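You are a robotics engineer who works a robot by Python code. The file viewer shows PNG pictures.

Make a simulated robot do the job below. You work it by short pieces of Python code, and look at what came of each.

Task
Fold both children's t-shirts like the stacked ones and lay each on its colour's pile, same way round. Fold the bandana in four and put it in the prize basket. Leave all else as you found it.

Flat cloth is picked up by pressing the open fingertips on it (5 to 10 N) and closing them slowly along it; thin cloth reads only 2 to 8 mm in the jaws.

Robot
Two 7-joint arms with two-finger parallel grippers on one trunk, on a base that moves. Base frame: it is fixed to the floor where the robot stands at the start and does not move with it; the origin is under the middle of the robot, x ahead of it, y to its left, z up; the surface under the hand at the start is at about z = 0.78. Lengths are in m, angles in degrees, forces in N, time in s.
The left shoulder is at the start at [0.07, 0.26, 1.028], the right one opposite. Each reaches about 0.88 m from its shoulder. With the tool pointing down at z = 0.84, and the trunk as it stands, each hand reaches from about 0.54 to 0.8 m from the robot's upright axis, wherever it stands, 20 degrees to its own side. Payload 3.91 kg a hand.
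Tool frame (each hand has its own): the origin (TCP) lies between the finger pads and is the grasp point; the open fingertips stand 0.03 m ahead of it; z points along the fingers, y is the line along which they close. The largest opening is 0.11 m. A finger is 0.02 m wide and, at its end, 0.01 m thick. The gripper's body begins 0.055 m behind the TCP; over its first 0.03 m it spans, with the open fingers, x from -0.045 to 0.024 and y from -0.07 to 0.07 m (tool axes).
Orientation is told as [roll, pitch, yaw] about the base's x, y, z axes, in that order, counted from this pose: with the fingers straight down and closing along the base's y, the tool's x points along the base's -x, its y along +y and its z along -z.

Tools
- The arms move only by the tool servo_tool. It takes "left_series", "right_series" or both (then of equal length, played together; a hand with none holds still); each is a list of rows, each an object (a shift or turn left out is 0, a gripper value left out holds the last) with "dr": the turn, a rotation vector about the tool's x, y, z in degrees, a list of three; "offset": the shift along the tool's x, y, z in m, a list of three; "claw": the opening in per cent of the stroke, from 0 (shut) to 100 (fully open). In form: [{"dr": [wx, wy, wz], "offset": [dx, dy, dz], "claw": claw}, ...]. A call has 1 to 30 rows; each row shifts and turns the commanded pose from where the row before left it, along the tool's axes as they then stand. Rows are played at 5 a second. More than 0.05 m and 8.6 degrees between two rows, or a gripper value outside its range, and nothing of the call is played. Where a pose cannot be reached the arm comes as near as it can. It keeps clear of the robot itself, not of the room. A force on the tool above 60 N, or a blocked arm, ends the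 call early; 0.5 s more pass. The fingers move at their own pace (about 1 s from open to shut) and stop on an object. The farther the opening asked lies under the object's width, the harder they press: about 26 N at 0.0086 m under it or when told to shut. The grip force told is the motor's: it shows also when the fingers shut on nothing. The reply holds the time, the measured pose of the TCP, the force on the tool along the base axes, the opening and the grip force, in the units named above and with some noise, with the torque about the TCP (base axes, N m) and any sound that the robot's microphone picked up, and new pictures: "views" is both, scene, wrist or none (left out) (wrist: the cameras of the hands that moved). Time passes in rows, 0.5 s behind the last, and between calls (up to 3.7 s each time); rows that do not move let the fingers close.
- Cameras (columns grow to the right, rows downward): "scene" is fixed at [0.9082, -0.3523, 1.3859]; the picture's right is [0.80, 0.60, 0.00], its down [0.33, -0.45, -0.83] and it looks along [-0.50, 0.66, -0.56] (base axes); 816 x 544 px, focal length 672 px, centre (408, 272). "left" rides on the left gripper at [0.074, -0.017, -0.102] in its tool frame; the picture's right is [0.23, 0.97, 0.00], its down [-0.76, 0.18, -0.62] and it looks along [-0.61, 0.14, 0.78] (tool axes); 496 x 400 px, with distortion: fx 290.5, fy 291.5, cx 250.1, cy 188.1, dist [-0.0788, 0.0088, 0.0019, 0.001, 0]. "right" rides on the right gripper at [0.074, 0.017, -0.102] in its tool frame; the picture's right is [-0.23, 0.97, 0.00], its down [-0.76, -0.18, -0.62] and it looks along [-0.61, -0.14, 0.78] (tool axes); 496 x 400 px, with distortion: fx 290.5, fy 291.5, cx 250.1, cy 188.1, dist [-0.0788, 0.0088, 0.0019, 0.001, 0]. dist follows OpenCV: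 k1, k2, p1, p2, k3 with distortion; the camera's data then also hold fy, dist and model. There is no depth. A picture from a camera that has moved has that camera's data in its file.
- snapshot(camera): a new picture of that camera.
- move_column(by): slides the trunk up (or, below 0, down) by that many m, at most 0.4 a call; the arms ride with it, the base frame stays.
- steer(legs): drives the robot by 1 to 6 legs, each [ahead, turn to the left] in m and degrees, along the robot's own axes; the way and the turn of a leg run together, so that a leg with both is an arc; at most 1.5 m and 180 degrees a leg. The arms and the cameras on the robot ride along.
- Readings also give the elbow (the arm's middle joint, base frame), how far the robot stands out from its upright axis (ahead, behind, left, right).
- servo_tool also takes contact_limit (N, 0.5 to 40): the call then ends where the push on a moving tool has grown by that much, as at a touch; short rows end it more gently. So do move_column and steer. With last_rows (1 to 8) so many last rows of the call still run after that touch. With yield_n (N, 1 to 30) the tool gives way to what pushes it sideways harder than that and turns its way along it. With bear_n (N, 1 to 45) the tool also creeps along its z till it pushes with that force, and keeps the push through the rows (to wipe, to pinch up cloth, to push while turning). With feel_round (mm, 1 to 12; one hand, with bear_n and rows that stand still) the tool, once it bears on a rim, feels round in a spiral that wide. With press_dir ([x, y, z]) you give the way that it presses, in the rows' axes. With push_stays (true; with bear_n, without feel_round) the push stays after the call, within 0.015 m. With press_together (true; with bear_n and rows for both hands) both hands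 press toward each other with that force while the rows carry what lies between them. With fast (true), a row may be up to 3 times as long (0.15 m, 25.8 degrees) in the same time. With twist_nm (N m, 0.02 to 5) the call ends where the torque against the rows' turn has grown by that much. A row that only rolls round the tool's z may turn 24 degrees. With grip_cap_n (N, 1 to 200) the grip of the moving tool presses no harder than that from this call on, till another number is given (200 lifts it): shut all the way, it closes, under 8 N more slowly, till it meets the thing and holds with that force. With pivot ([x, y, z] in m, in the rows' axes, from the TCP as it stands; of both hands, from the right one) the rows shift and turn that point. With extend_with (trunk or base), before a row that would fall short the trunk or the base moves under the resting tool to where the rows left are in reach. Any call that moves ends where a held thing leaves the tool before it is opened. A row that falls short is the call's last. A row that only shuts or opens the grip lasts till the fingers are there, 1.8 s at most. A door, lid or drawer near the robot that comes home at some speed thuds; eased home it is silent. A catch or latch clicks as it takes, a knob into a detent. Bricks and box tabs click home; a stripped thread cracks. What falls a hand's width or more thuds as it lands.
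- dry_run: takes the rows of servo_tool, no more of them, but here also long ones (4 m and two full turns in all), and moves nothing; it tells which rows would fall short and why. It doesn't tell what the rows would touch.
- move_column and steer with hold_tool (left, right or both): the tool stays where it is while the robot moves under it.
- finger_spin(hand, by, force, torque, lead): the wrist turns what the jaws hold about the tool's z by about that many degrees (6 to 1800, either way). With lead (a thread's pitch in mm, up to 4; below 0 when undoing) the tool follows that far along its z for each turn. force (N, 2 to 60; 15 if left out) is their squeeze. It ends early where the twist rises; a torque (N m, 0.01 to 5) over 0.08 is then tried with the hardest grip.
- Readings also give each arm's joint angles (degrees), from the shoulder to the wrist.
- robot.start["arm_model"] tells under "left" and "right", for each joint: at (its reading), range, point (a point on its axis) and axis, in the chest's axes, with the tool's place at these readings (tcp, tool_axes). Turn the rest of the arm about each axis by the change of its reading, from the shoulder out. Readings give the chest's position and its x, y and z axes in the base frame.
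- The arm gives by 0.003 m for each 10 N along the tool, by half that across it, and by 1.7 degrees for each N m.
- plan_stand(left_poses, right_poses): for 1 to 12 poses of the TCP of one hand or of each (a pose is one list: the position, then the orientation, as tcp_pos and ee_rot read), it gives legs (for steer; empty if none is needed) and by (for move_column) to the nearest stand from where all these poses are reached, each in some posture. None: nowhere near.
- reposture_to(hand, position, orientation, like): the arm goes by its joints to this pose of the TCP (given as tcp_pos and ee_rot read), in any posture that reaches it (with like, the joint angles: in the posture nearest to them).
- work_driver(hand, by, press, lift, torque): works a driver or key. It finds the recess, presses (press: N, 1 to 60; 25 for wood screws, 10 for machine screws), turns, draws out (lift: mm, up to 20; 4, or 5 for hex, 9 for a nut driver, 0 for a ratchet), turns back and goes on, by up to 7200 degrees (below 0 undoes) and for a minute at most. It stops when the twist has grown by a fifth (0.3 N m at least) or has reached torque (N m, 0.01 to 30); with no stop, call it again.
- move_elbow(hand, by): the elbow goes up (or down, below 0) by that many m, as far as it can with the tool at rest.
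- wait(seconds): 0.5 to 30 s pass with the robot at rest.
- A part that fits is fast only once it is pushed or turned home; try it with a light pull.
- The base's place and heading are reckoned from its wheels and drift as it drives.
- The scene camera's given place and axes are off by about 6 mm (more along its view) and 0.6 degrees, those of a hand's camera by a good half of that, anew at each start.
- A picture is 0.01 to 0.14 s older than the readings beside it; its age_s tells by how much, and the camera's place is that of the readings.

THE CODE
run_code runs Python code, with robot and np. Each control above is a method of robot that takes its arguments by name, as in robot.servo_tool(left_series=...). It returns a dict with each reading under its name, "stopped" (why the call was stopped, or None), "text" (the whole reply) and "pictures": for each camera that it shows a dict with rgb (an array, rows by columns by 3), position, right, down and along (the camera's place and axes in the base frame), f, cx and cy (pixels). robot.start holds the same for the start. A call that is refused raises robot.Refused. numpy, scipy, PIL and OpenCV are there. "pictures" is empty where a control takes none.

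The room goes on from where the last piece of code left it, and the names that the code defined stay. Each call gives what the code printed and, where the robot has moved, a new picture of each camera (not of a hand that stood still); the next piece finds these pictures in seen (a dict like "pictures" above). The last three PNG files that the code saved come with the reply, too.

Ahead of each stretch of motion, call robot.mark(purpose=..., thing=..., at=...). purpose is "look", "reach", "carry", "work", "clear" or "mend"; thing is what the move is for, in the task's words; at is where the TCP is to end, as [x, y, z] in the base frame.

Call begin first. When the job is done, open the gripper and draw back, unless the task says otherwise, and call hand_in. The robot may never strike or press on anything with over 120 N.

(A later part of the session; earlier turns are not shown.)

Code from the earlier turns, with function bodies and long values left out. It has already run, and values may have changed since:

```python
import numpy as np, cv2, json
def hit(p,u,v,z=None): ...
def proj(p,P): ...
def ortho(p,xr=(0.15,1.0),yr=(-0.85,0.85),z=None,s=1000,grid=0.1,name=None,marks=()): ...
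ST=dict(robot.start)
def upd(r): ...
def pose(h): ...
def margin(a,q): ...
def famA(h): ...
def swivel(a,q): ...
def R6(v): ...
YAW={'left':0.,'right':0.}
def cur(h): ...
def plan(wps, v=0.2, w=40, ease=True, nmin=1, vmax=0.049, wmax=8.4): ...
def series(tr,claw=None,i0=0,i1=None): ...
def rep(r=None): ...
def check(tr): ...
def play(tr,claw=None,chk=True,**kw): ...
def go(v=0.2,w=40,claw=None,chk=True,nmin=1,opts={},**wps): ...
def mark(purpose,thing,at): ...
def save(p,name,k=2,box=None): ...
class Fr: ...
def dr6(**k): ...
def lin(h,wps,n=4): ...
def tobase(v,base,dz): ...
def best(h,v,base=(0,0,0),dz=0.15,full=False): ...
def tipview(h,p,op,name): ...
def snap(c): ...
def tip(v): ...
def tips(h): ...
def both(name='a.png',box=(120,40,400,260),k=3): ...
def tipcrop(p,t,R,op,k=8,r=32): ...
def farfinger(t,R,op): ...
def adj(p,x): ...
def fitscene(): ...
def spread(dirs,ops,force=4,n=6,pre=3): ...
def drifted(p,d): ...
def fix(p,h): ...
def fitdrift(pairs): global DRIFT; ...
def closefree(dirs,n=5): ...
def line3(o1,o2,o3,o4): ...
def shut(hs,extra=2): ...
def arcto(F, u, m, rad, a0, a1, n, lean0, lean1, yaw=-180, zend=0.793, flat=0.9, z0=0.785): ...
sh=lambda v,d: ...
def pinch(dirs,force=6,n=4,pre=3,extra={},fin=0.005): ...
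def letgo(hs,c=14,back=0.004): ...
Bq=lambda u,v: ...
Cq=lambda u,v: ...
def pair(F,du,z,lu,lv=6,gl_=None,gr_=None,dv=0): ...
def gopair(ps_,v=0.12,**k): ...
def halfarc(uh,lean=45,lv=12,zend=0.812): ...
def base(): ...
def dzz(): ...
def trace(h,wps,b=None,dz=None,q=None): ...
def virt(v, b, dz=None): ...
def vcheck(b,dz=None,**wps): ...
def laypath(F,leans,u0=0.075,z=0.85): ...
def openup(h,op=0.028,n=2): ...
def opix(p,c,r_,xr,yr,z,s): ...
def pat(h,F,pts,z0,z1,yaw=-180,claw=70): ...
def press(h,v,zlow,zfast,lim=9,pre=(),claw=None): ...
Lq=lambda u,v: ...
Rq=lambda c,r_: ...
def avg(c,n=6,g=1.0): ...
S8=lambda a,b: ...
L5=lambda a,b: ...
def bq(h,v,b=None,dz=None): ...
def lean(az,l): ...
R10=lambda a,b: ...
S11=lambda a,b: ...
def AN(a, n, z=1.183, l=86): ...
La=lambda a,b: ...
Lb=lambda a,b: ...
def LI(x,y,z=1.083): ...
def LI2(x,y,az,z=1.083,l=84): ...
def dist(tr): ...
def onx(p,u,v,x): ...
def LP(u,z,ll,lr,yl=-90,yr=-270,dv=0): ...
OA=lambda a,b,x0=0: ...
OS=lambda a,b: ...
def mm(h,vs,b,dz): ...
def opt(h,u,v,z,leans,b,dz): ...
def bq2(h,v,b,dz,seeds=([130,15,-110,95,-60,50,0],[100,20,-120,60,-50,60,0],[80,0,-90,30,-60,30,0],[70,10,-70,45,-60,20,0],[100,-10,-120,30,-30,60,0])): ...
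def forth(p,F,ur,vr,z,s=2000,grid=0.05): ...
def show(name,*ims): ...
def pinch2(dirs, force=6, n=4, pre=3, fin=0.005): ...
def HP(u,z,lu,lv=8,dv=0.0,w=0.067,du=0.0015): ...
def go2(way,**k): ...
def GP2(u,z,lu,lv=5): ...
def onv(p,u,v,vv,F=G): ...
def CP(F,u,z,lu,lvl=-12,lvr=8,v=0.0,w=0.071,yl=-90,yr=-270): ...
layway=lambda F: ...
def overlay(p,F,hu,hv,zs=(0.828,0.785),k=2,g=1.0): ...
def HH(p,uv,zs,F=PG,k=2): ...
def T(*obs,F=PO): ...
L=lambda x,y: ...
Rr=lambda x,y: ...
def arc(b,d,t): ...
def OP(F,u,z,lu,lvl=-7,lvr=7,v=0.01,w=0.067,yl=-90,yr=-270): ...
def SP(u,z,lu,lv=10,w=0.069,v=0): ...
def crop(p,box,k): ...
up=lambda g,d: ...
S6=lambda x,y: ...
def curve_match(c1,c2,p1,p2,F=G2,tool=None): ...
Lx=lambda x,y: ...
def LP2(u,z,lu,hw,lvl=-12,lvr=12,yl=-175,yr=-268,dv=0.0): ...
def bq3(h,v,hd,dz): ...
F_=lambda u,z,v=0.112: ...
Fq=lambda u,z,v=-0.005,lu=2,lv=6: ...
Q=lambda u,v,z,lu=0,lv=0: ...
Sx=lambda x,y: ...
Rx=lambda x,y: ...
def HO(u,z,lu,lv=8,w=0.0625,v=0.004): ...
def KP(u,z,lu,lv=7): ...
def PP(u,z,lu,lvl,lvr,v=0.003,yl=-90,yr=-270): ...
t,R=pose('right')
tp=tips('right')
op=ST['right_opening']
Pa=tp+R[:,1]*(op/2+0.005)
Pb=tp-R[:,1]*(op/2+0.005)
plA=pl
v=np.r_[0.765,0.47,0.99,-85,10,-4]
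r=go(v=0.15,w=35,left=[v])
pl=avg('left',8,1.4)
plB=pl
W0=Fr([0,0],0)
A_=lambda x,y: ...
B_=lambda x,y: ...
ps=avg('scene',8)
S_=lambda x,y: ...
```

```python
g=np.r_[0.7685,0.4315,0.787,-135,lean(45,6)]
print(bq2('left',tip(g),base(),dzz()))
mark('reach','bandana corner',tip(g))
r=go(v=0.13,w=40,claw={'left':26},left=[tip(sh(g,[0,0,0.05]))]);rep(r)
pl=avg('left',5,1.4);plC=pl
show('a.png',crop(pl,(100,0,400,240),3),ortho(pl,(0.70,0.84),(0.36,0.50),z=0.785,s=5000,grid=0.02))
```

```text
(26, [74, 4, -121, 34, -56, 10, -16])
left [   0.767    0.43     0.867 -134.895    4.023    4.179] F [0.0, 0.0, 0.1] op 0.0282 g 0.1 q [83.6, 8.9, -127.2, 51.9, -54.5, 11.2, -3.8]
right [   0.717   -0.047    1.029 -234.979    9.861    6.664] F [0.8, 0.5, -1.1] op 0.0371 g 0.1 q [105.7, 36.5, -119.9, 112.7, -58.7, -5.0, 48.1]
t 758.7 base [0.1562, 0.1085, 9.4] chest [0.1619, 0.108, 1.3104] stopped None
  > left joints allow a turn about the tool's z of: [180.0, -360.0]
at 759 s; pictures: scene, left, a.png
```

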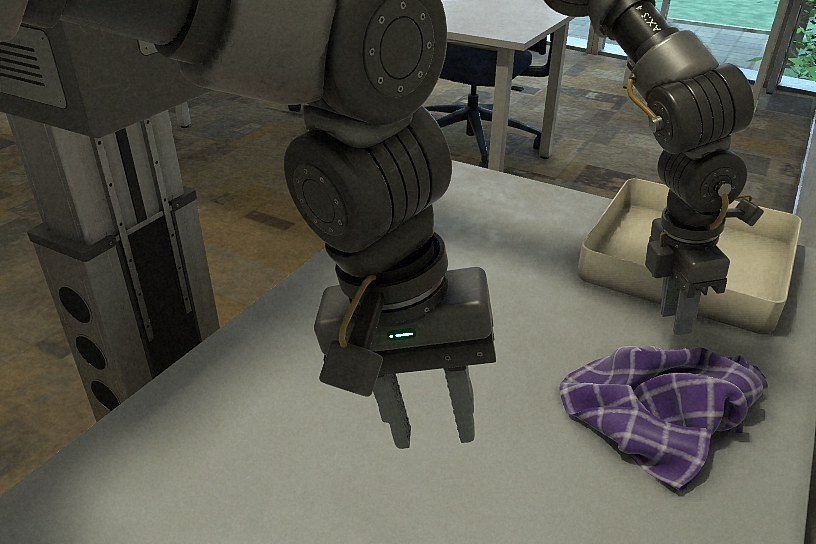

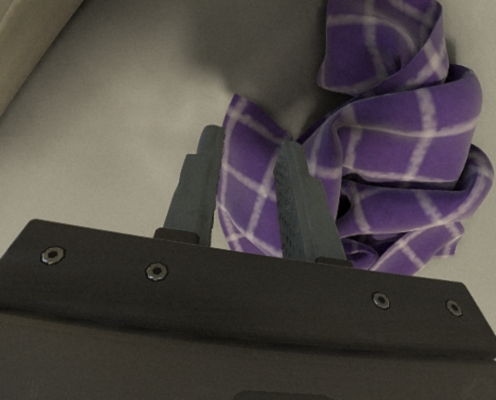

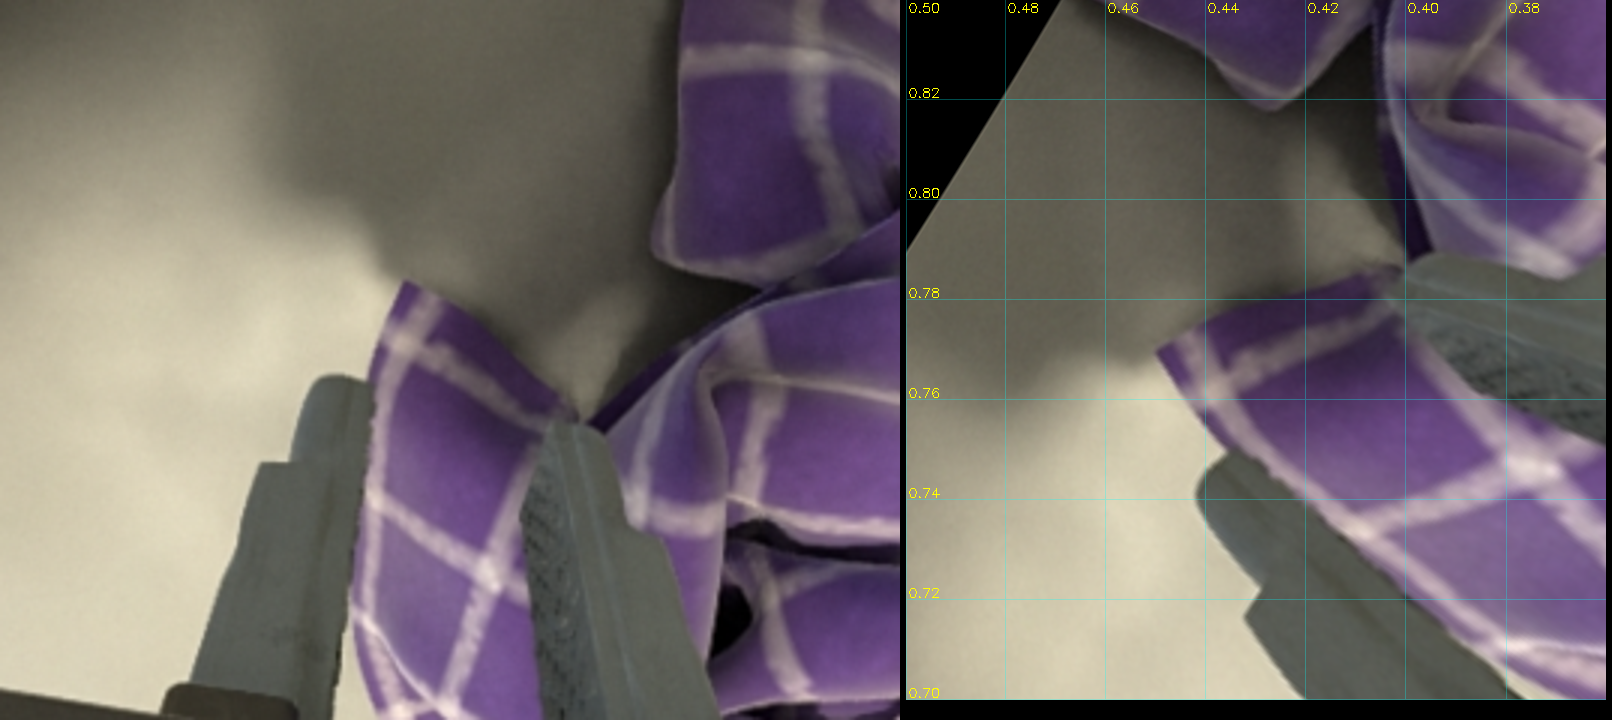

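```python
g=np.r_[0.769,0.430,0.7865,-135,lean(45,6)]
r=go(v=0.07,w=20,left=[tip(sh(g,[0,0,0.02])),tip(g)])
r=pinch2({'left':np.array([0.707,-0.707])},pre=4);print(tips('left'),ST['left_opening'],ST['left_grip_force'])
mark('work','bandana',[0.60,0.42,1.0])
r=go(v=0.12,w=30,left=[tip([0.765,0.43,0.82,-132,7,2]),tip([0.70,0.435,0.92,-115,14,-2]),tip([0.62,0.43,0.98,-100,20,-5])]);rep(r)
ps=avg('scene',4,1.1);pl=avg('left',3,1.3)
show('a.png',crop(ps,(440,180,816,520),3),crop(pl,(100,0,496,260),2))
```

```text
[0.77802759 0.42240163 0.78178701] 0.0017 25.4
left [  0.609   0.434   1.006 -99.973  19.963  -5.378] F [-0.2, 0.2, 1.0] op 0.0017 g 25.6 q [92.2, 45.3, -105.5, 122.0, -63.5, -21.7, 52.8]
right [   0.717   -0.047    1.029 -234.99     9.804    6.745] F [0.5, 0.6, -0.9] op 0.0371 g 0.0 q [105.7, 36.6, -119.8, 112.7, -58.7, -5.0, 48.1]
t 766.0 base [0.1562, 0.1085, 9.4] chest [0.1617, 0.108, 1.3102] stopped None
  > left joints allow a turn about the tool's z of: [220.0, -120.0]
at 767 s; pictures: scene, left, a.png
```

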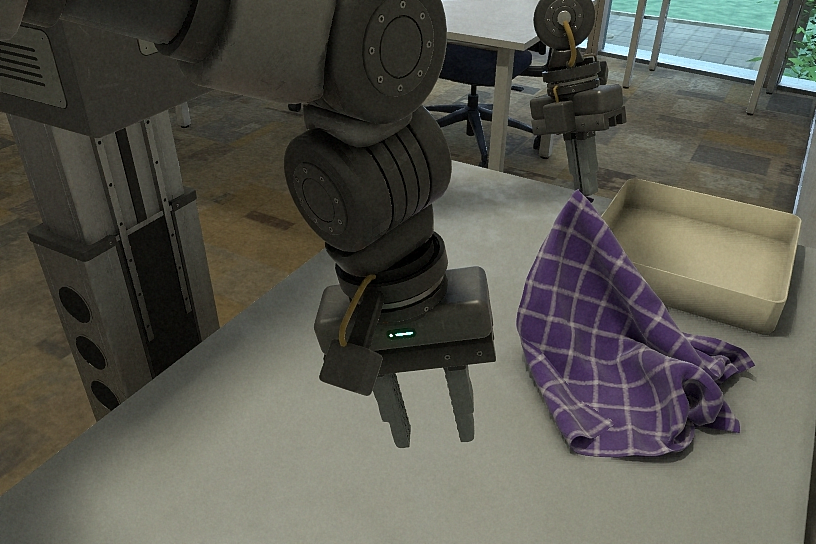

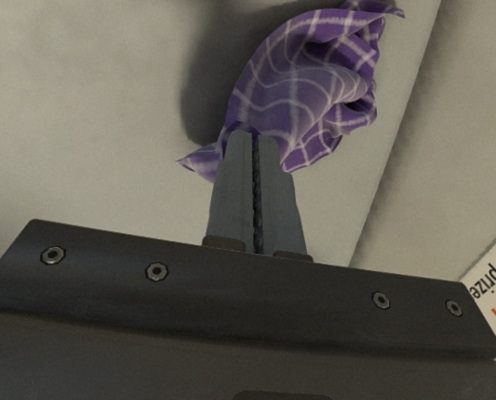

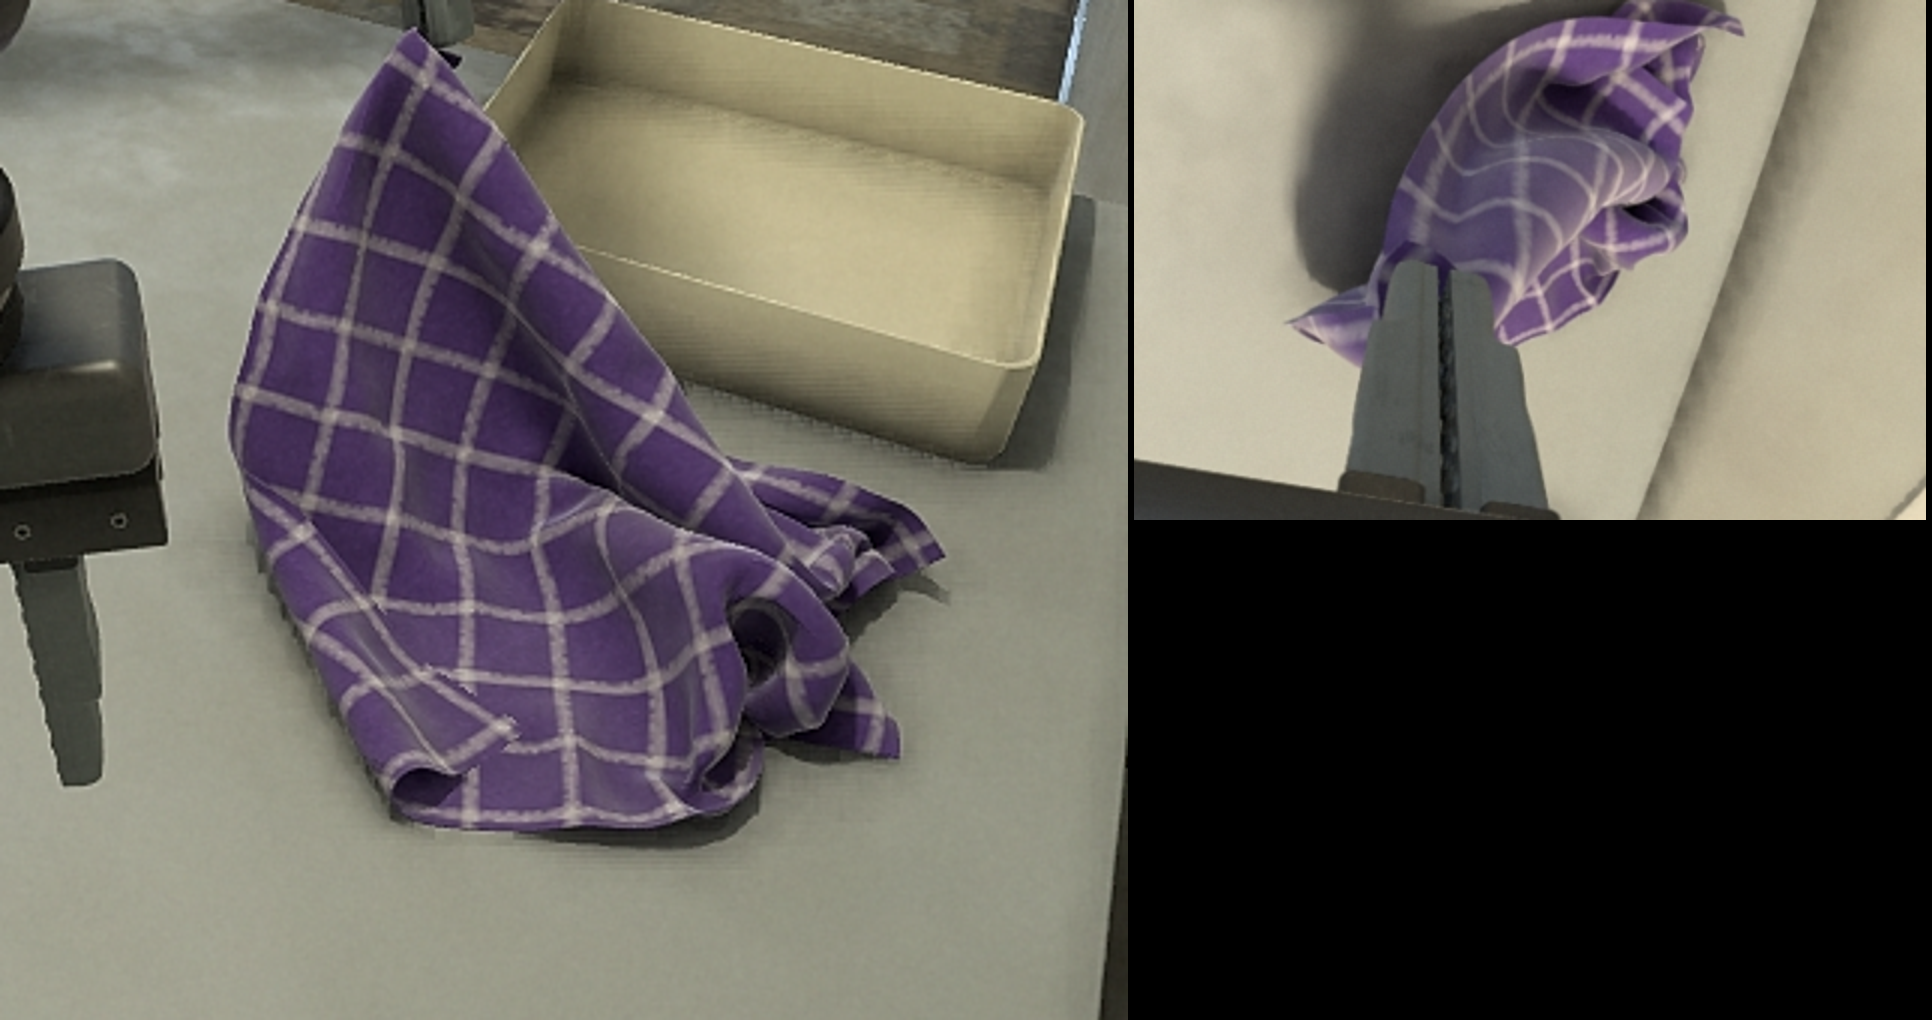

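```python
mark('work','bandana',[0.50,0.42,1.06])
r=go(v=0.11,w=30,left=[tip([0.51,0.42,1.04,-95,18,-8])]);rep(r)
ps=avg('scene',4,1.1);pl=avg('left',3,1.3);pr=avg('right',3,1.2)
show('a.png',crop(ps,(440,130,816,520),3),crop(pl,(100,0,496,260),2))
```

```text
NOT MOVED: left hand would fall short: row 6, 7 (row 6: joint 4 at its end (1 is at the shoulder); short by 0.007 m and 0.0 degrees; the last pose is in reach with the trunk moved by 0.05 m; with extend_with the robot looks for a place from which the rows are in reach)
Traceback (most recent call last):
  File "code259", line 2, in <module>
    r=go(v=0.11,w=30,left=[tip([0.51,0.42,1.04,-95,18,-8])]);rep(r)
  File "code8", line 65, in go
    return play(plan(wps,v,w,nmin=nmin),claw,chk,**opts)
  File "code8", line 57, in play
    print('NOT MOVED:',t);raise RuntimeError('dry run')
                          ^^^^^^^^^^^^^^^^^^^^^^^^^^^^^
RuntimeError: dry run
at 767 s; pictures: scene
```

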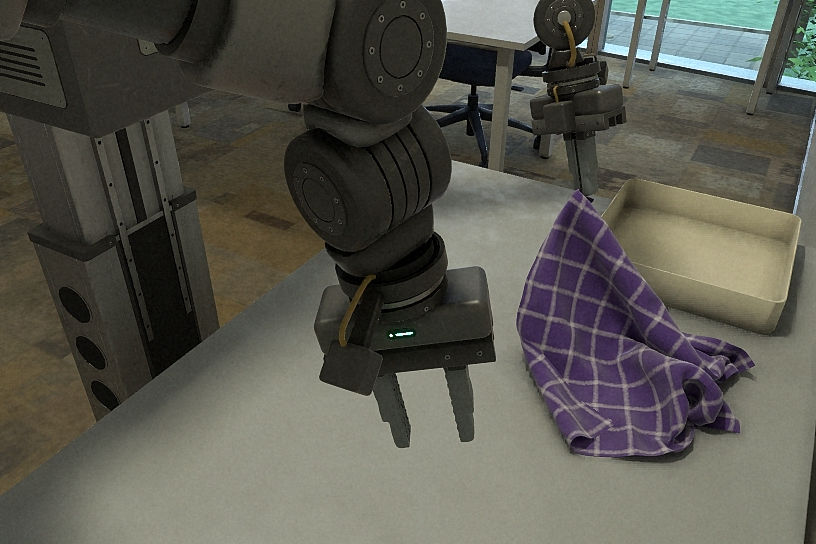

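```python
r=go(v=0.11,w=30,left=[tip([0.625,0.43,1.035,-95,18,-8])])
h0=base()[2];r=upd(robot.steer(legs=[[-0.10,0]]));dh=base()[2]-h0;YAW['left']+=dh;YAW['right']+=dh;rep(r)
ps=avg('scene',4,1.1);pl=avg('left',3,1.3);pr=avg('right',3,1.2)
show('a.png',crop(ps,(440,130,816,520),3),crop(pl,(100,0,496,260),2))
```

```text
left [  0.519   0.418   1.062 -94.989  17.808  -7.887] F [-0.1, 0.1, 1.3] op 0.0017 g 26.2 q [99.6, 46.3, -102.9, 122.0, -66.8, -10.5, 59.5]
right [   0.62    -0.063    1.028 -234.89     9.711    6.704] F [0.6, 0.8, -0.8] op 0.0371 g 0.0 q [105.8, 36.6, -119.8, 112.7, -58.8, -4.9, 48.2]
t 770.1 base [0.0634, 0.0907, 9.5] chest [0.0655, 0.0914, 1.3094] stopped None
at 771 s; pictures: scene, right, left, a.png
```

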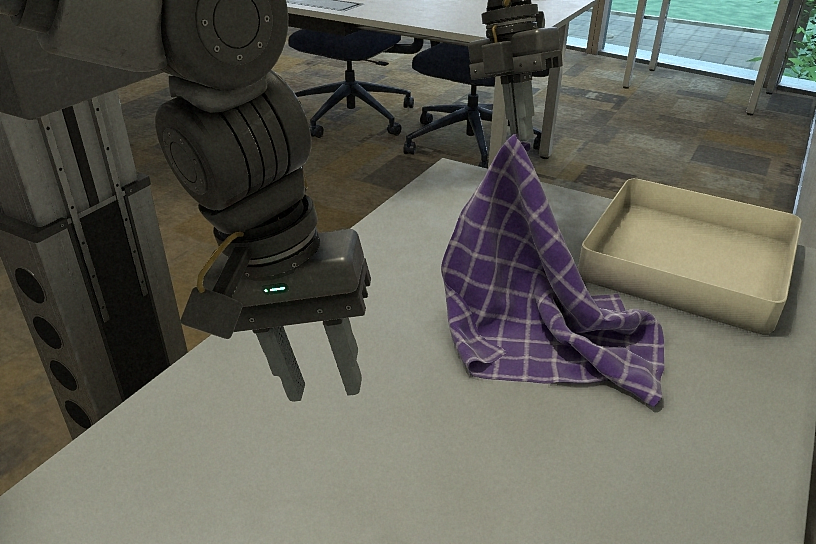

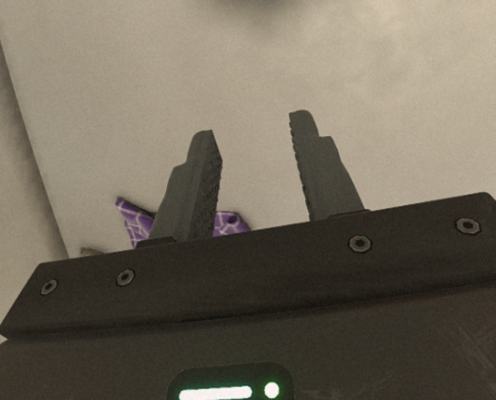

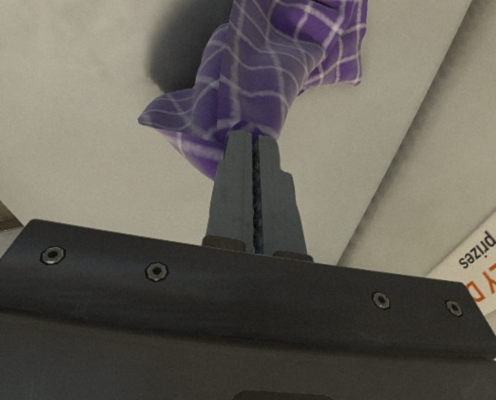

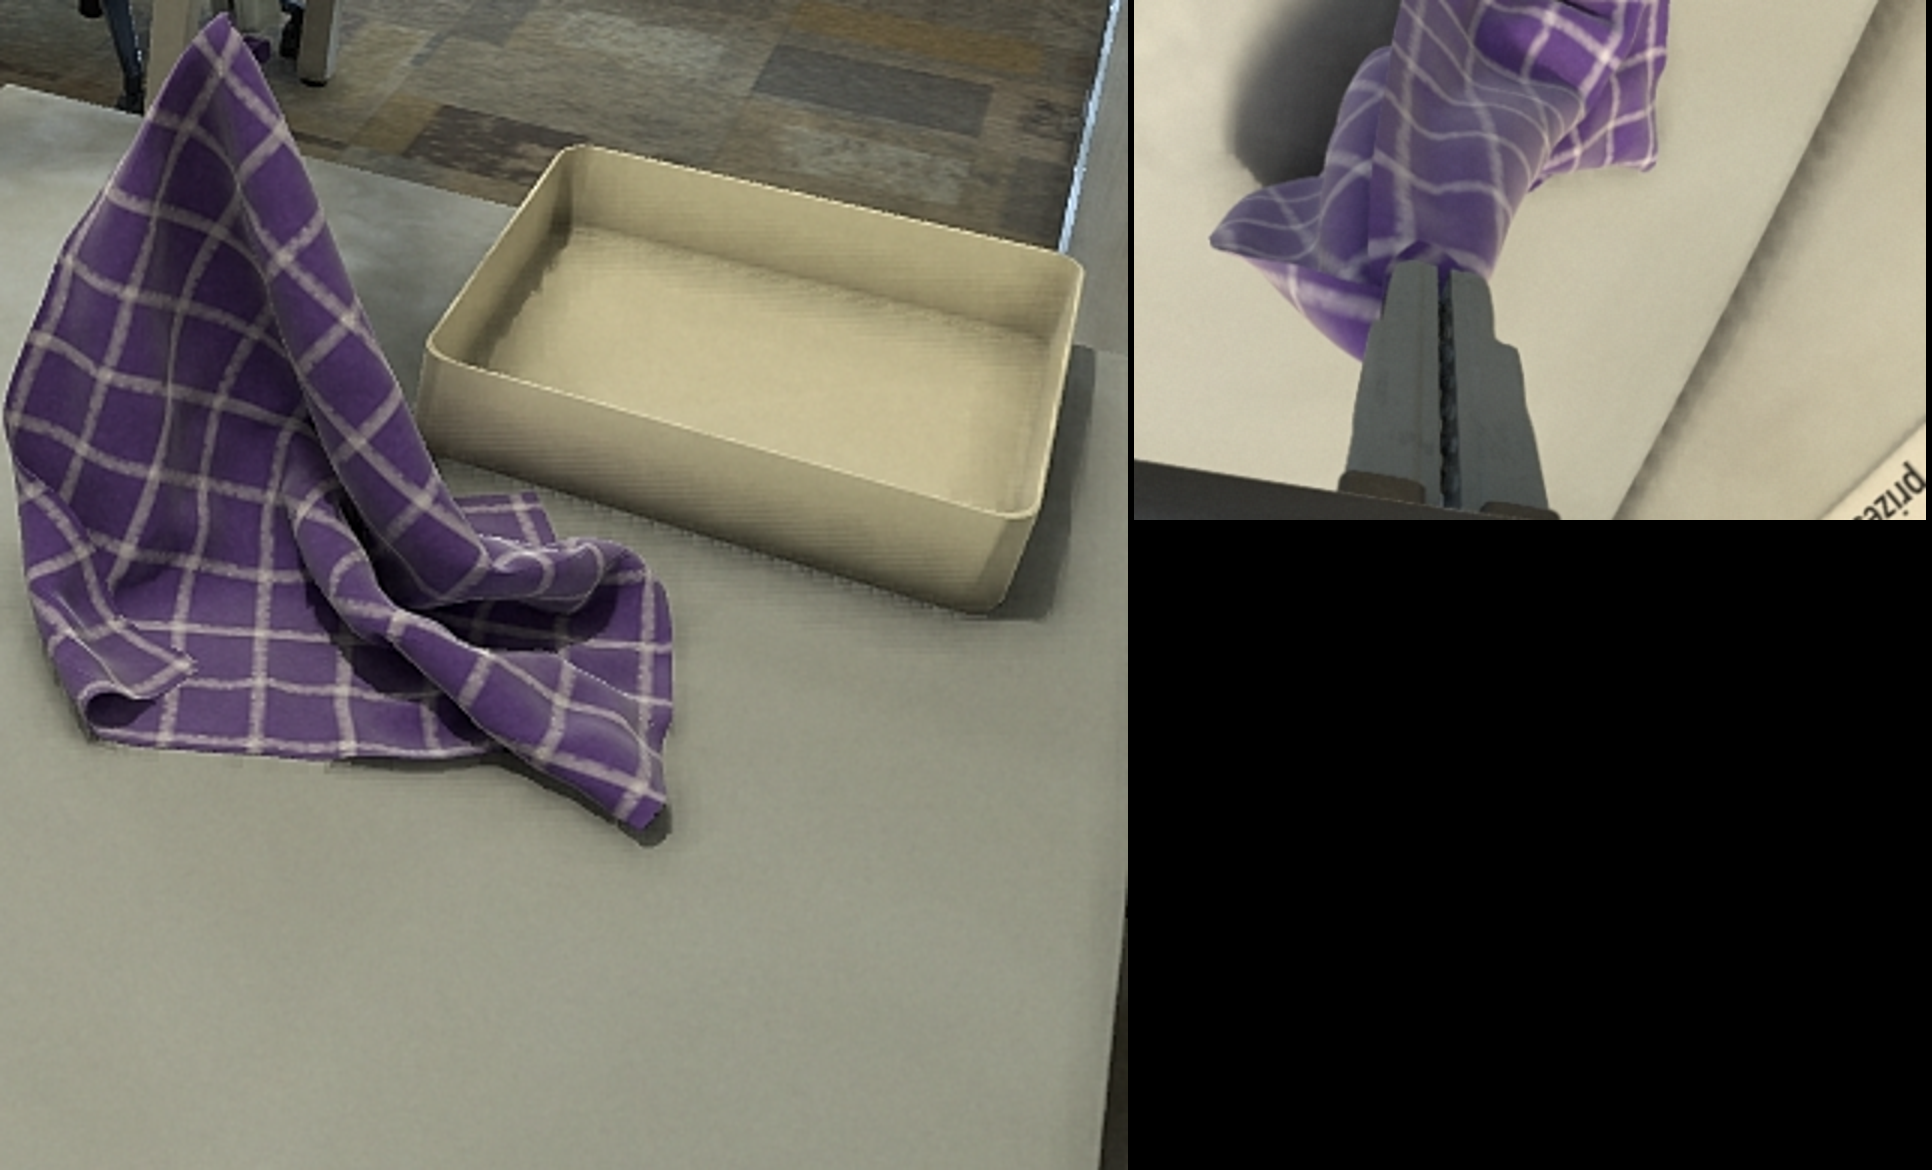

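```python
mark('work','bandana',[0.56,0.41,1.18])
r=go(v=0.11,w=30,left=[tip([0.575,0.41,1.155,-95,22,-8])],right=[np.r_[0.60,0.03,0.97,-255,14,16]]);rep(r)
ps=avg('scene',4,1.1);pr=avg('right',3,1.2)
show('a.png',crop(ps,(420,60,720,440),3),crop(pr,(0,0,400,260),2))
```

```text
left [  0.562   0.414   1.183 -95.035  22.011  -7.916] F [0.0, 0.3, 1.2] op 0.0017 g 25.6 q [114.9, 42.8, -101.6, 115.4, -70.1, 2.4, 59.7]
right [   0.599    0.03     0.971 -255.017   14.034   15.854] F [1.0, 0.5, -0.8] op 0.0371 g 0.1 q [93.9, 29.5, -116.0, 112.3, -49.7, -19.5, 71.8]
t 772.4 base [0.0632, 0.0907, 9.5] chest [0.0636, 0.0911, 1.3085] stopped None
  > left joints allow a turn about the tool's z of: [230.0, -110.0]
  > right joints allow a turn about the tool's z of: [100.0, -250.0]
at 776 s; pictures: scene, right, left, a.png
```

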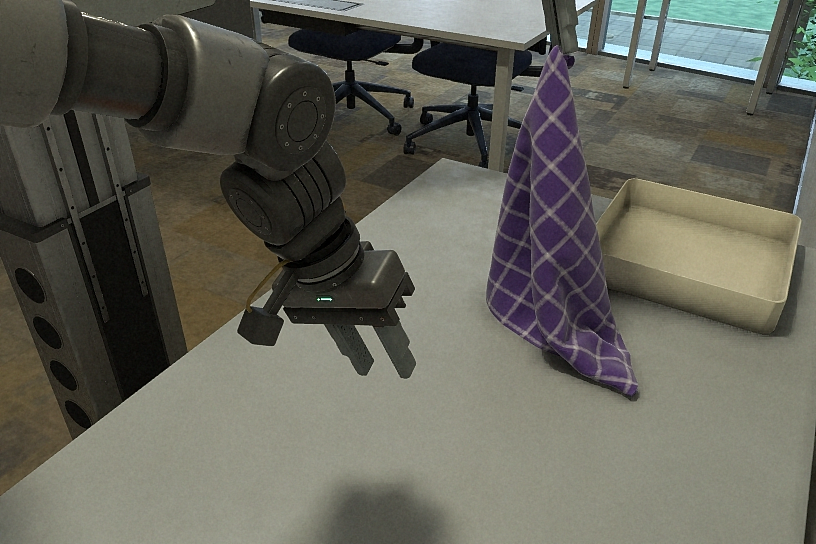

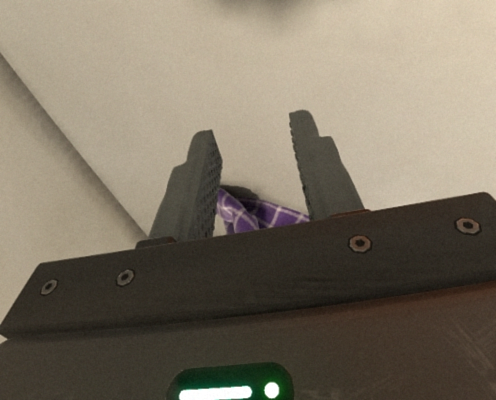

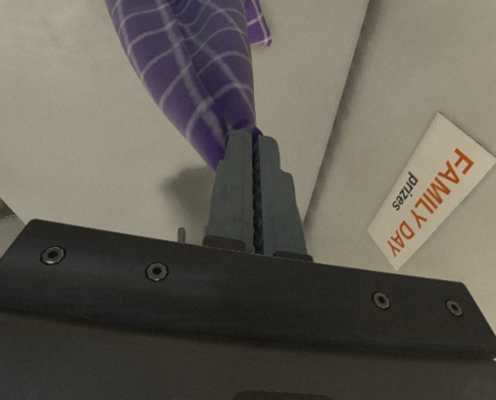

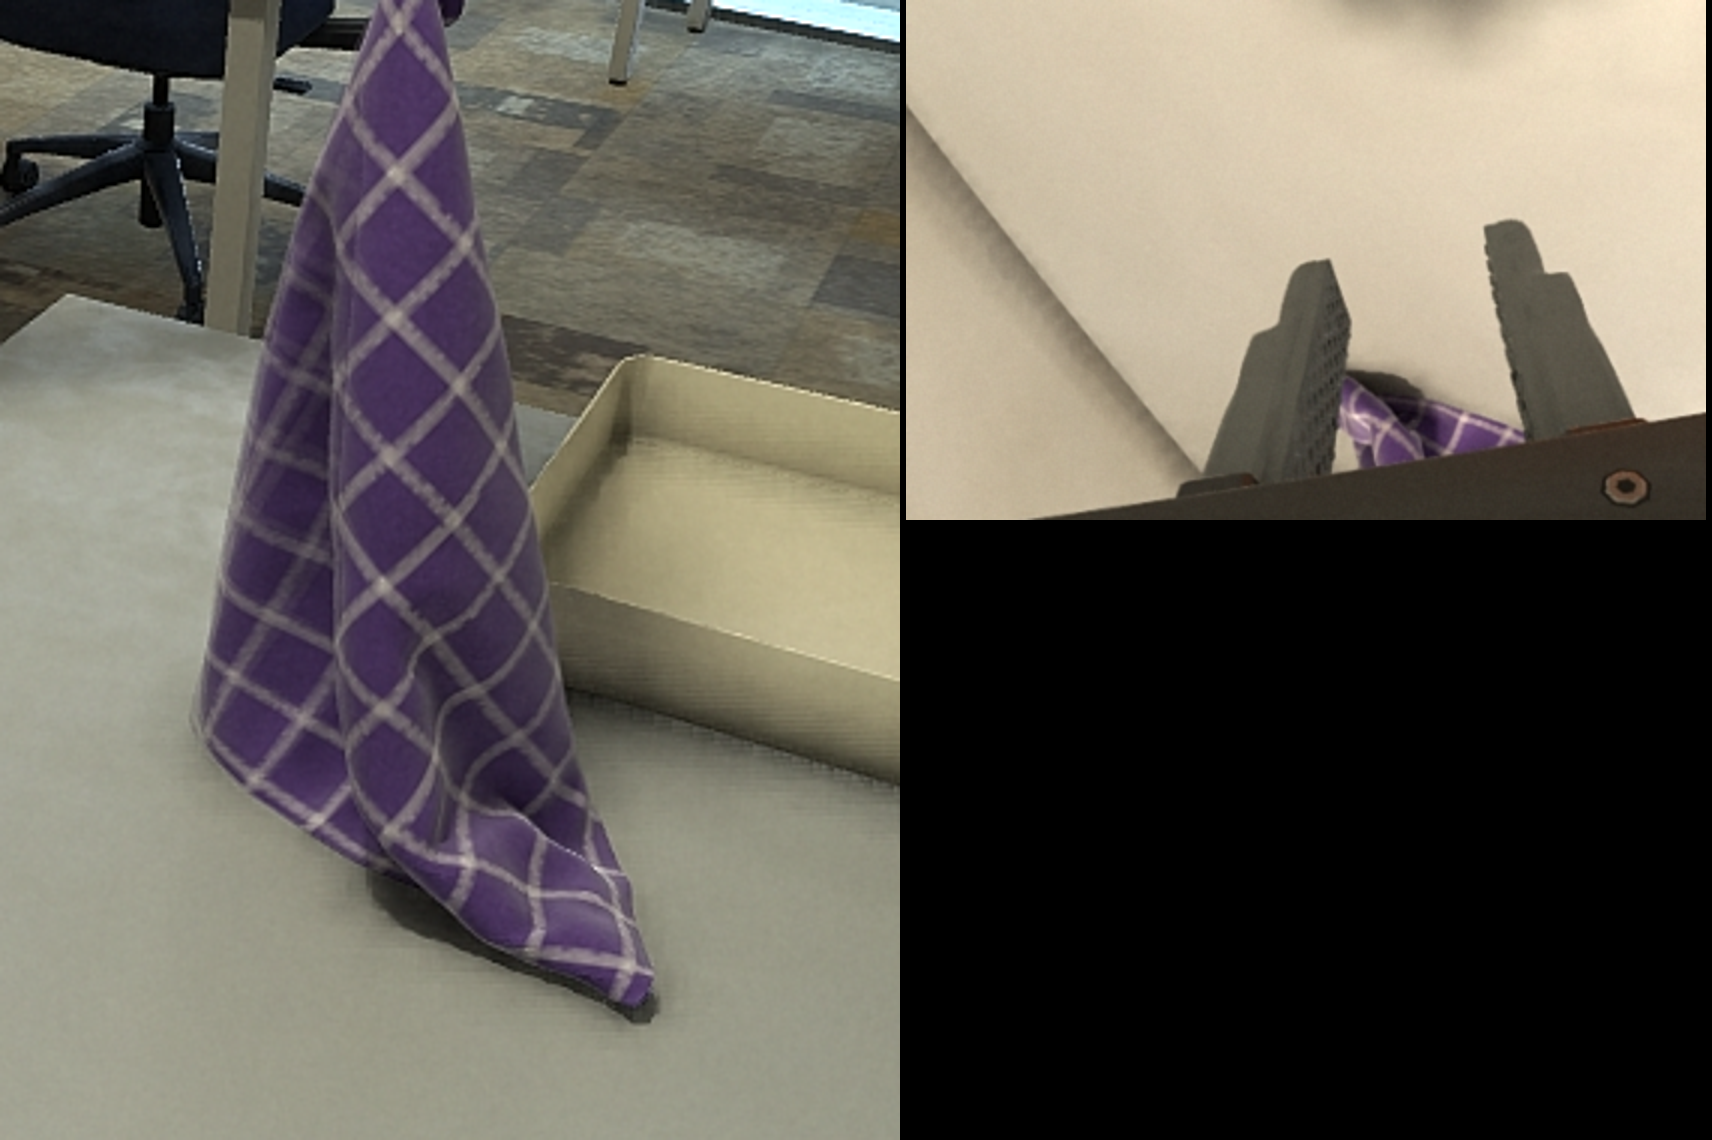

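```python
print(hit(ps,487,305,0.79),hit(ps,520,335,0.785))
vr=tip([0.53,0.27,0.87,-250,12,22])
mark('reach','bandana second corner',vr)
r=go(v=0.11,w=30,left=[tip([0.52,0.475,1.09,-95,22,-6])],right=[vr],claw={'right':26});rep(r)
ps=avg('scene',4,1.1);pr=avg('right',4,1.2)
show('a.png',crop(ps,(380,100,700,440),3),crop(pr,(60,0,460,260),2))
```

```text
[0.52241375 0.36195636 0.79      ] [0.59306744 0.33824062 0.785     ]
left [  0.509   0.478   1.118 -95.004  22.019  -6.048] F [0.1, 0.2, 1.3] op 0.0017 g 26.5 q [109.4, 55.5, -104.7, 124.3, -68.5, -6.0, 53.7]
right [   0.523    0.258    0.897 -250.152   12.246   22.193] F [0.8, 0.4, -0.8] op 0.0291 g 0.1 q [80.8, -2.4, -113.7, 90.7, -46.0, -25.4, 76.5]
t 779.8 base [0.0633, 0.0907, 9.5] chest [0.0635, 0.091, 1.3085] stopped None
  > left joints allow a turn about the tool's z of: [220.0, -110.0]
  > right joints allow a turn about the tool's z of: [130.0, -270.0]
at 781 s; pictures: scene, right, left, a.png
```

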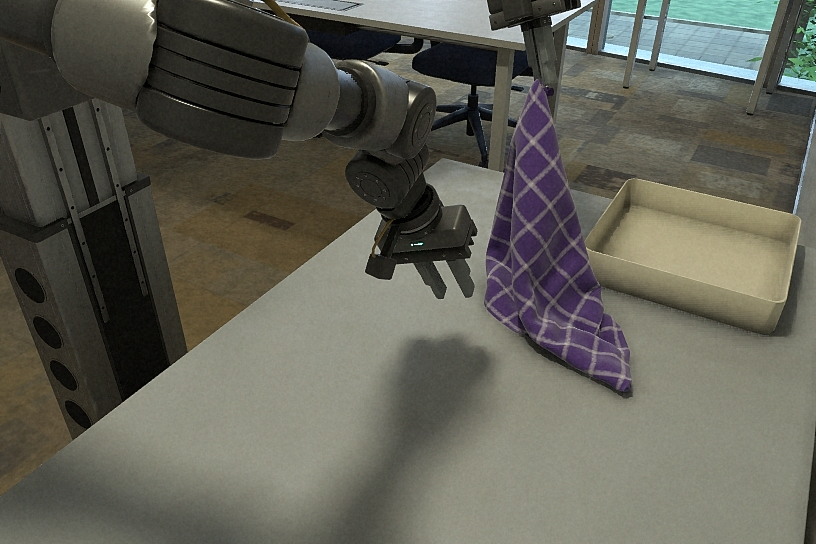

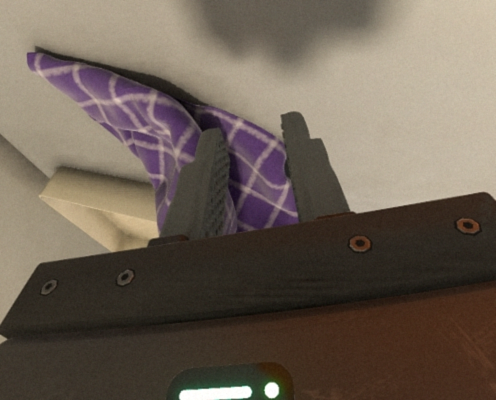

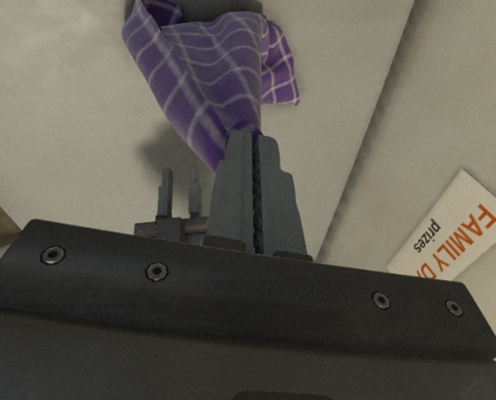

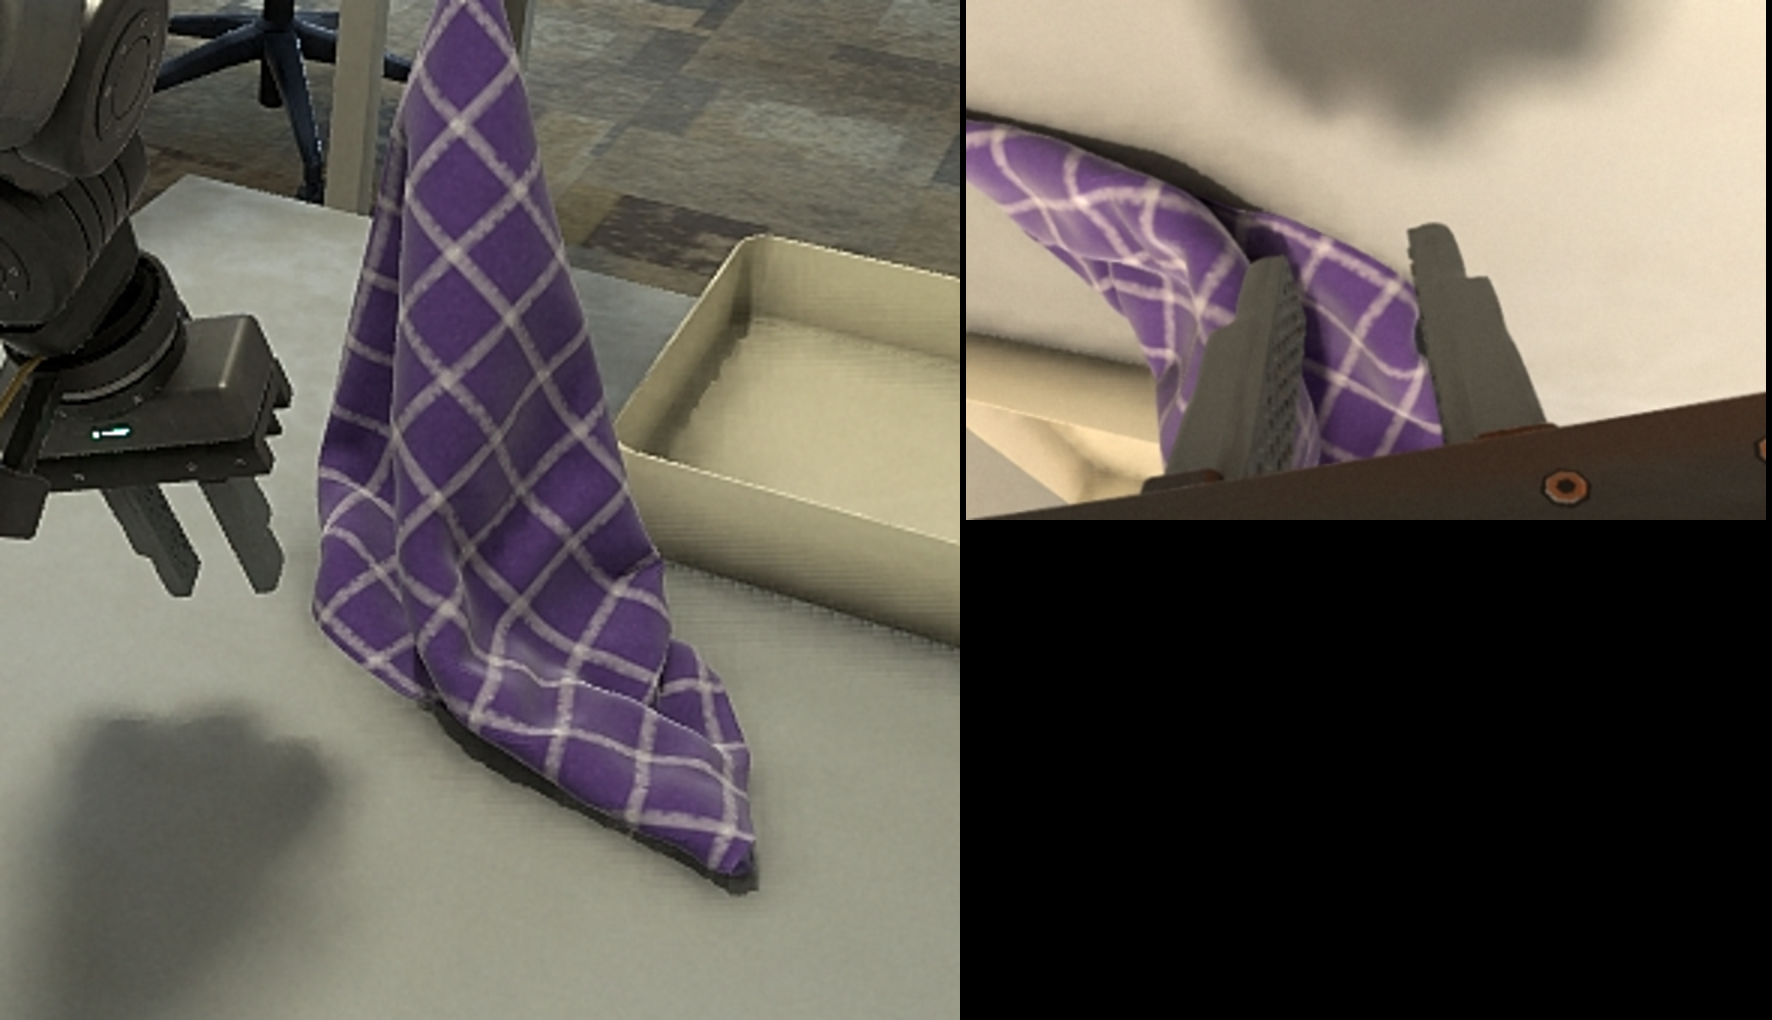

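```python
pl=avg('left',8,1.6);ps=avg('scene',8,1.3)
show('a.png',crop(pl,(100,0,320,190),5),crop(ps,(470,190,580,350),6))
for uv in [(135,3),(180,18),(160,25),(122,30),(295,103)]: print(uv,[hit(pl,*uv,z).round(3).tolist() for z in (0.785,0.82)])
```

```text
(135, 3) [[0.489, 0.469, 0.785], [0.486, 0.477, 0.82]]
(180, 18) [[0.543, 0.454, 0.785], [0.537, 0.463, 0.82]]
(160, 25) [[0.518, 0.444, 0.785], [0.513, 0.455, 0.82]]
(122, 30) [[0.471, 0.437, 0.785], [0.47, 0.448, 0.82]]
(295, 103) [[0.756, 0.32, 0.785], [0.731, 0.341, 0.82]]
at 781 s; pictures: a.png
```

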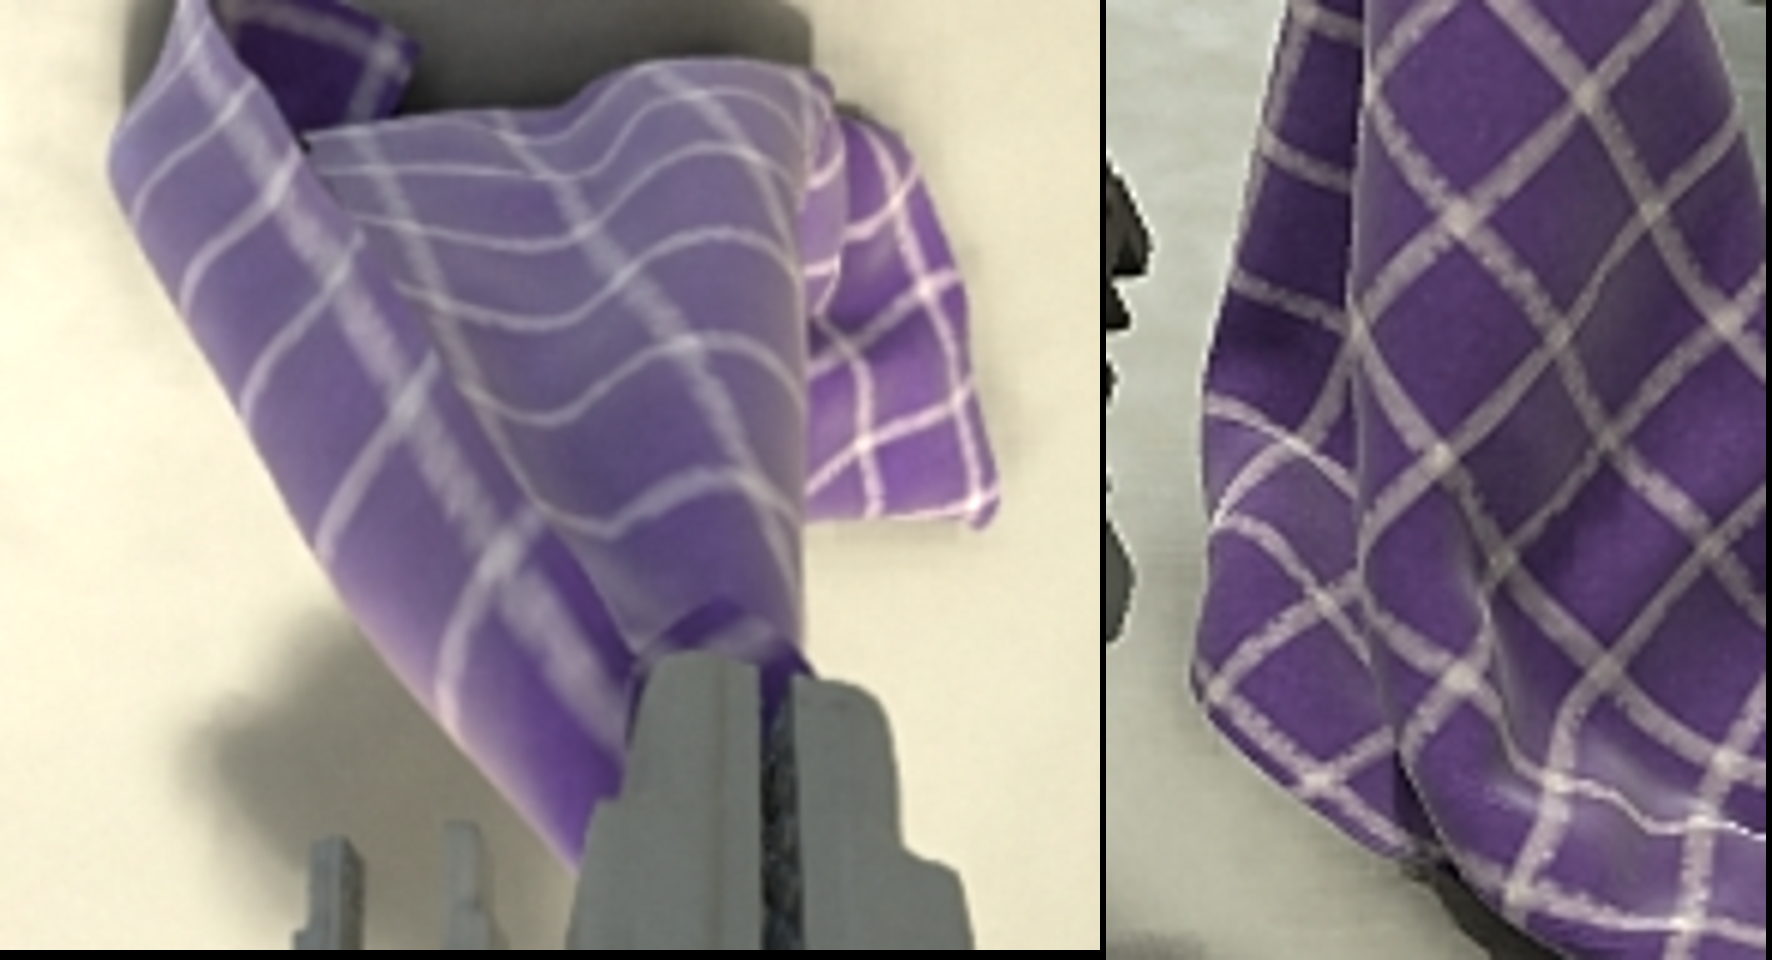

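```python
wl=[tip([0.58,0.41,1.22,-105,28,-10]),tip([0.645,0.31,1.37,-150,38,-16]),tip([0.665,0.26,1.405,-215,42,-18])]
wr=[tip([0.52,0.17,0.92,-250,16,24]),tip([0.53,0.08,0.98,-255,26,34]),tip([0.55,0.05,1.0,-262,32,42])]
mark('work','bandana',wl[-1])
r=go(v=0.16,w=40,left=wl,right=wr);rep(r)
r=upd(robot.wait(seconds=1.5))
ps=avg('scene',1,1.2);pr=avg('right',1,1.2)
show('a.png',crop(ps,(480,0,816,480),2),crop(pr,(0,0,496,300),2))
```

```text
left [   0.645    0.268    1.426 -215.134   42.112  -17.956] F [-0.1, 1.2, 3.0] op 0.0015 g 26.5 q [136.6, 23.1, -102.9, 94.3, -57.0, 11.4, -52.1]
right [   0.536    0.031    1.019 -261.657   31.648   41.956] F [1.0, 0.9, -1.3] op 0.0291 g 0.1 q [73.2, 51.1, -104.7, 134.9, -14.2, -46.0, 42.9]
t 785.3 base [0.0633, 0.0907, 9.5] chest [0.0636, 0.0905, 1.309] stopped None
  > left joints allow a turn about the tool's z of: [140.0, -230.0]
  > right joints allow a turn about the tool's z of: [130.0, -210.0]
at 788 s; pictures: scene, right, left, a.png
```

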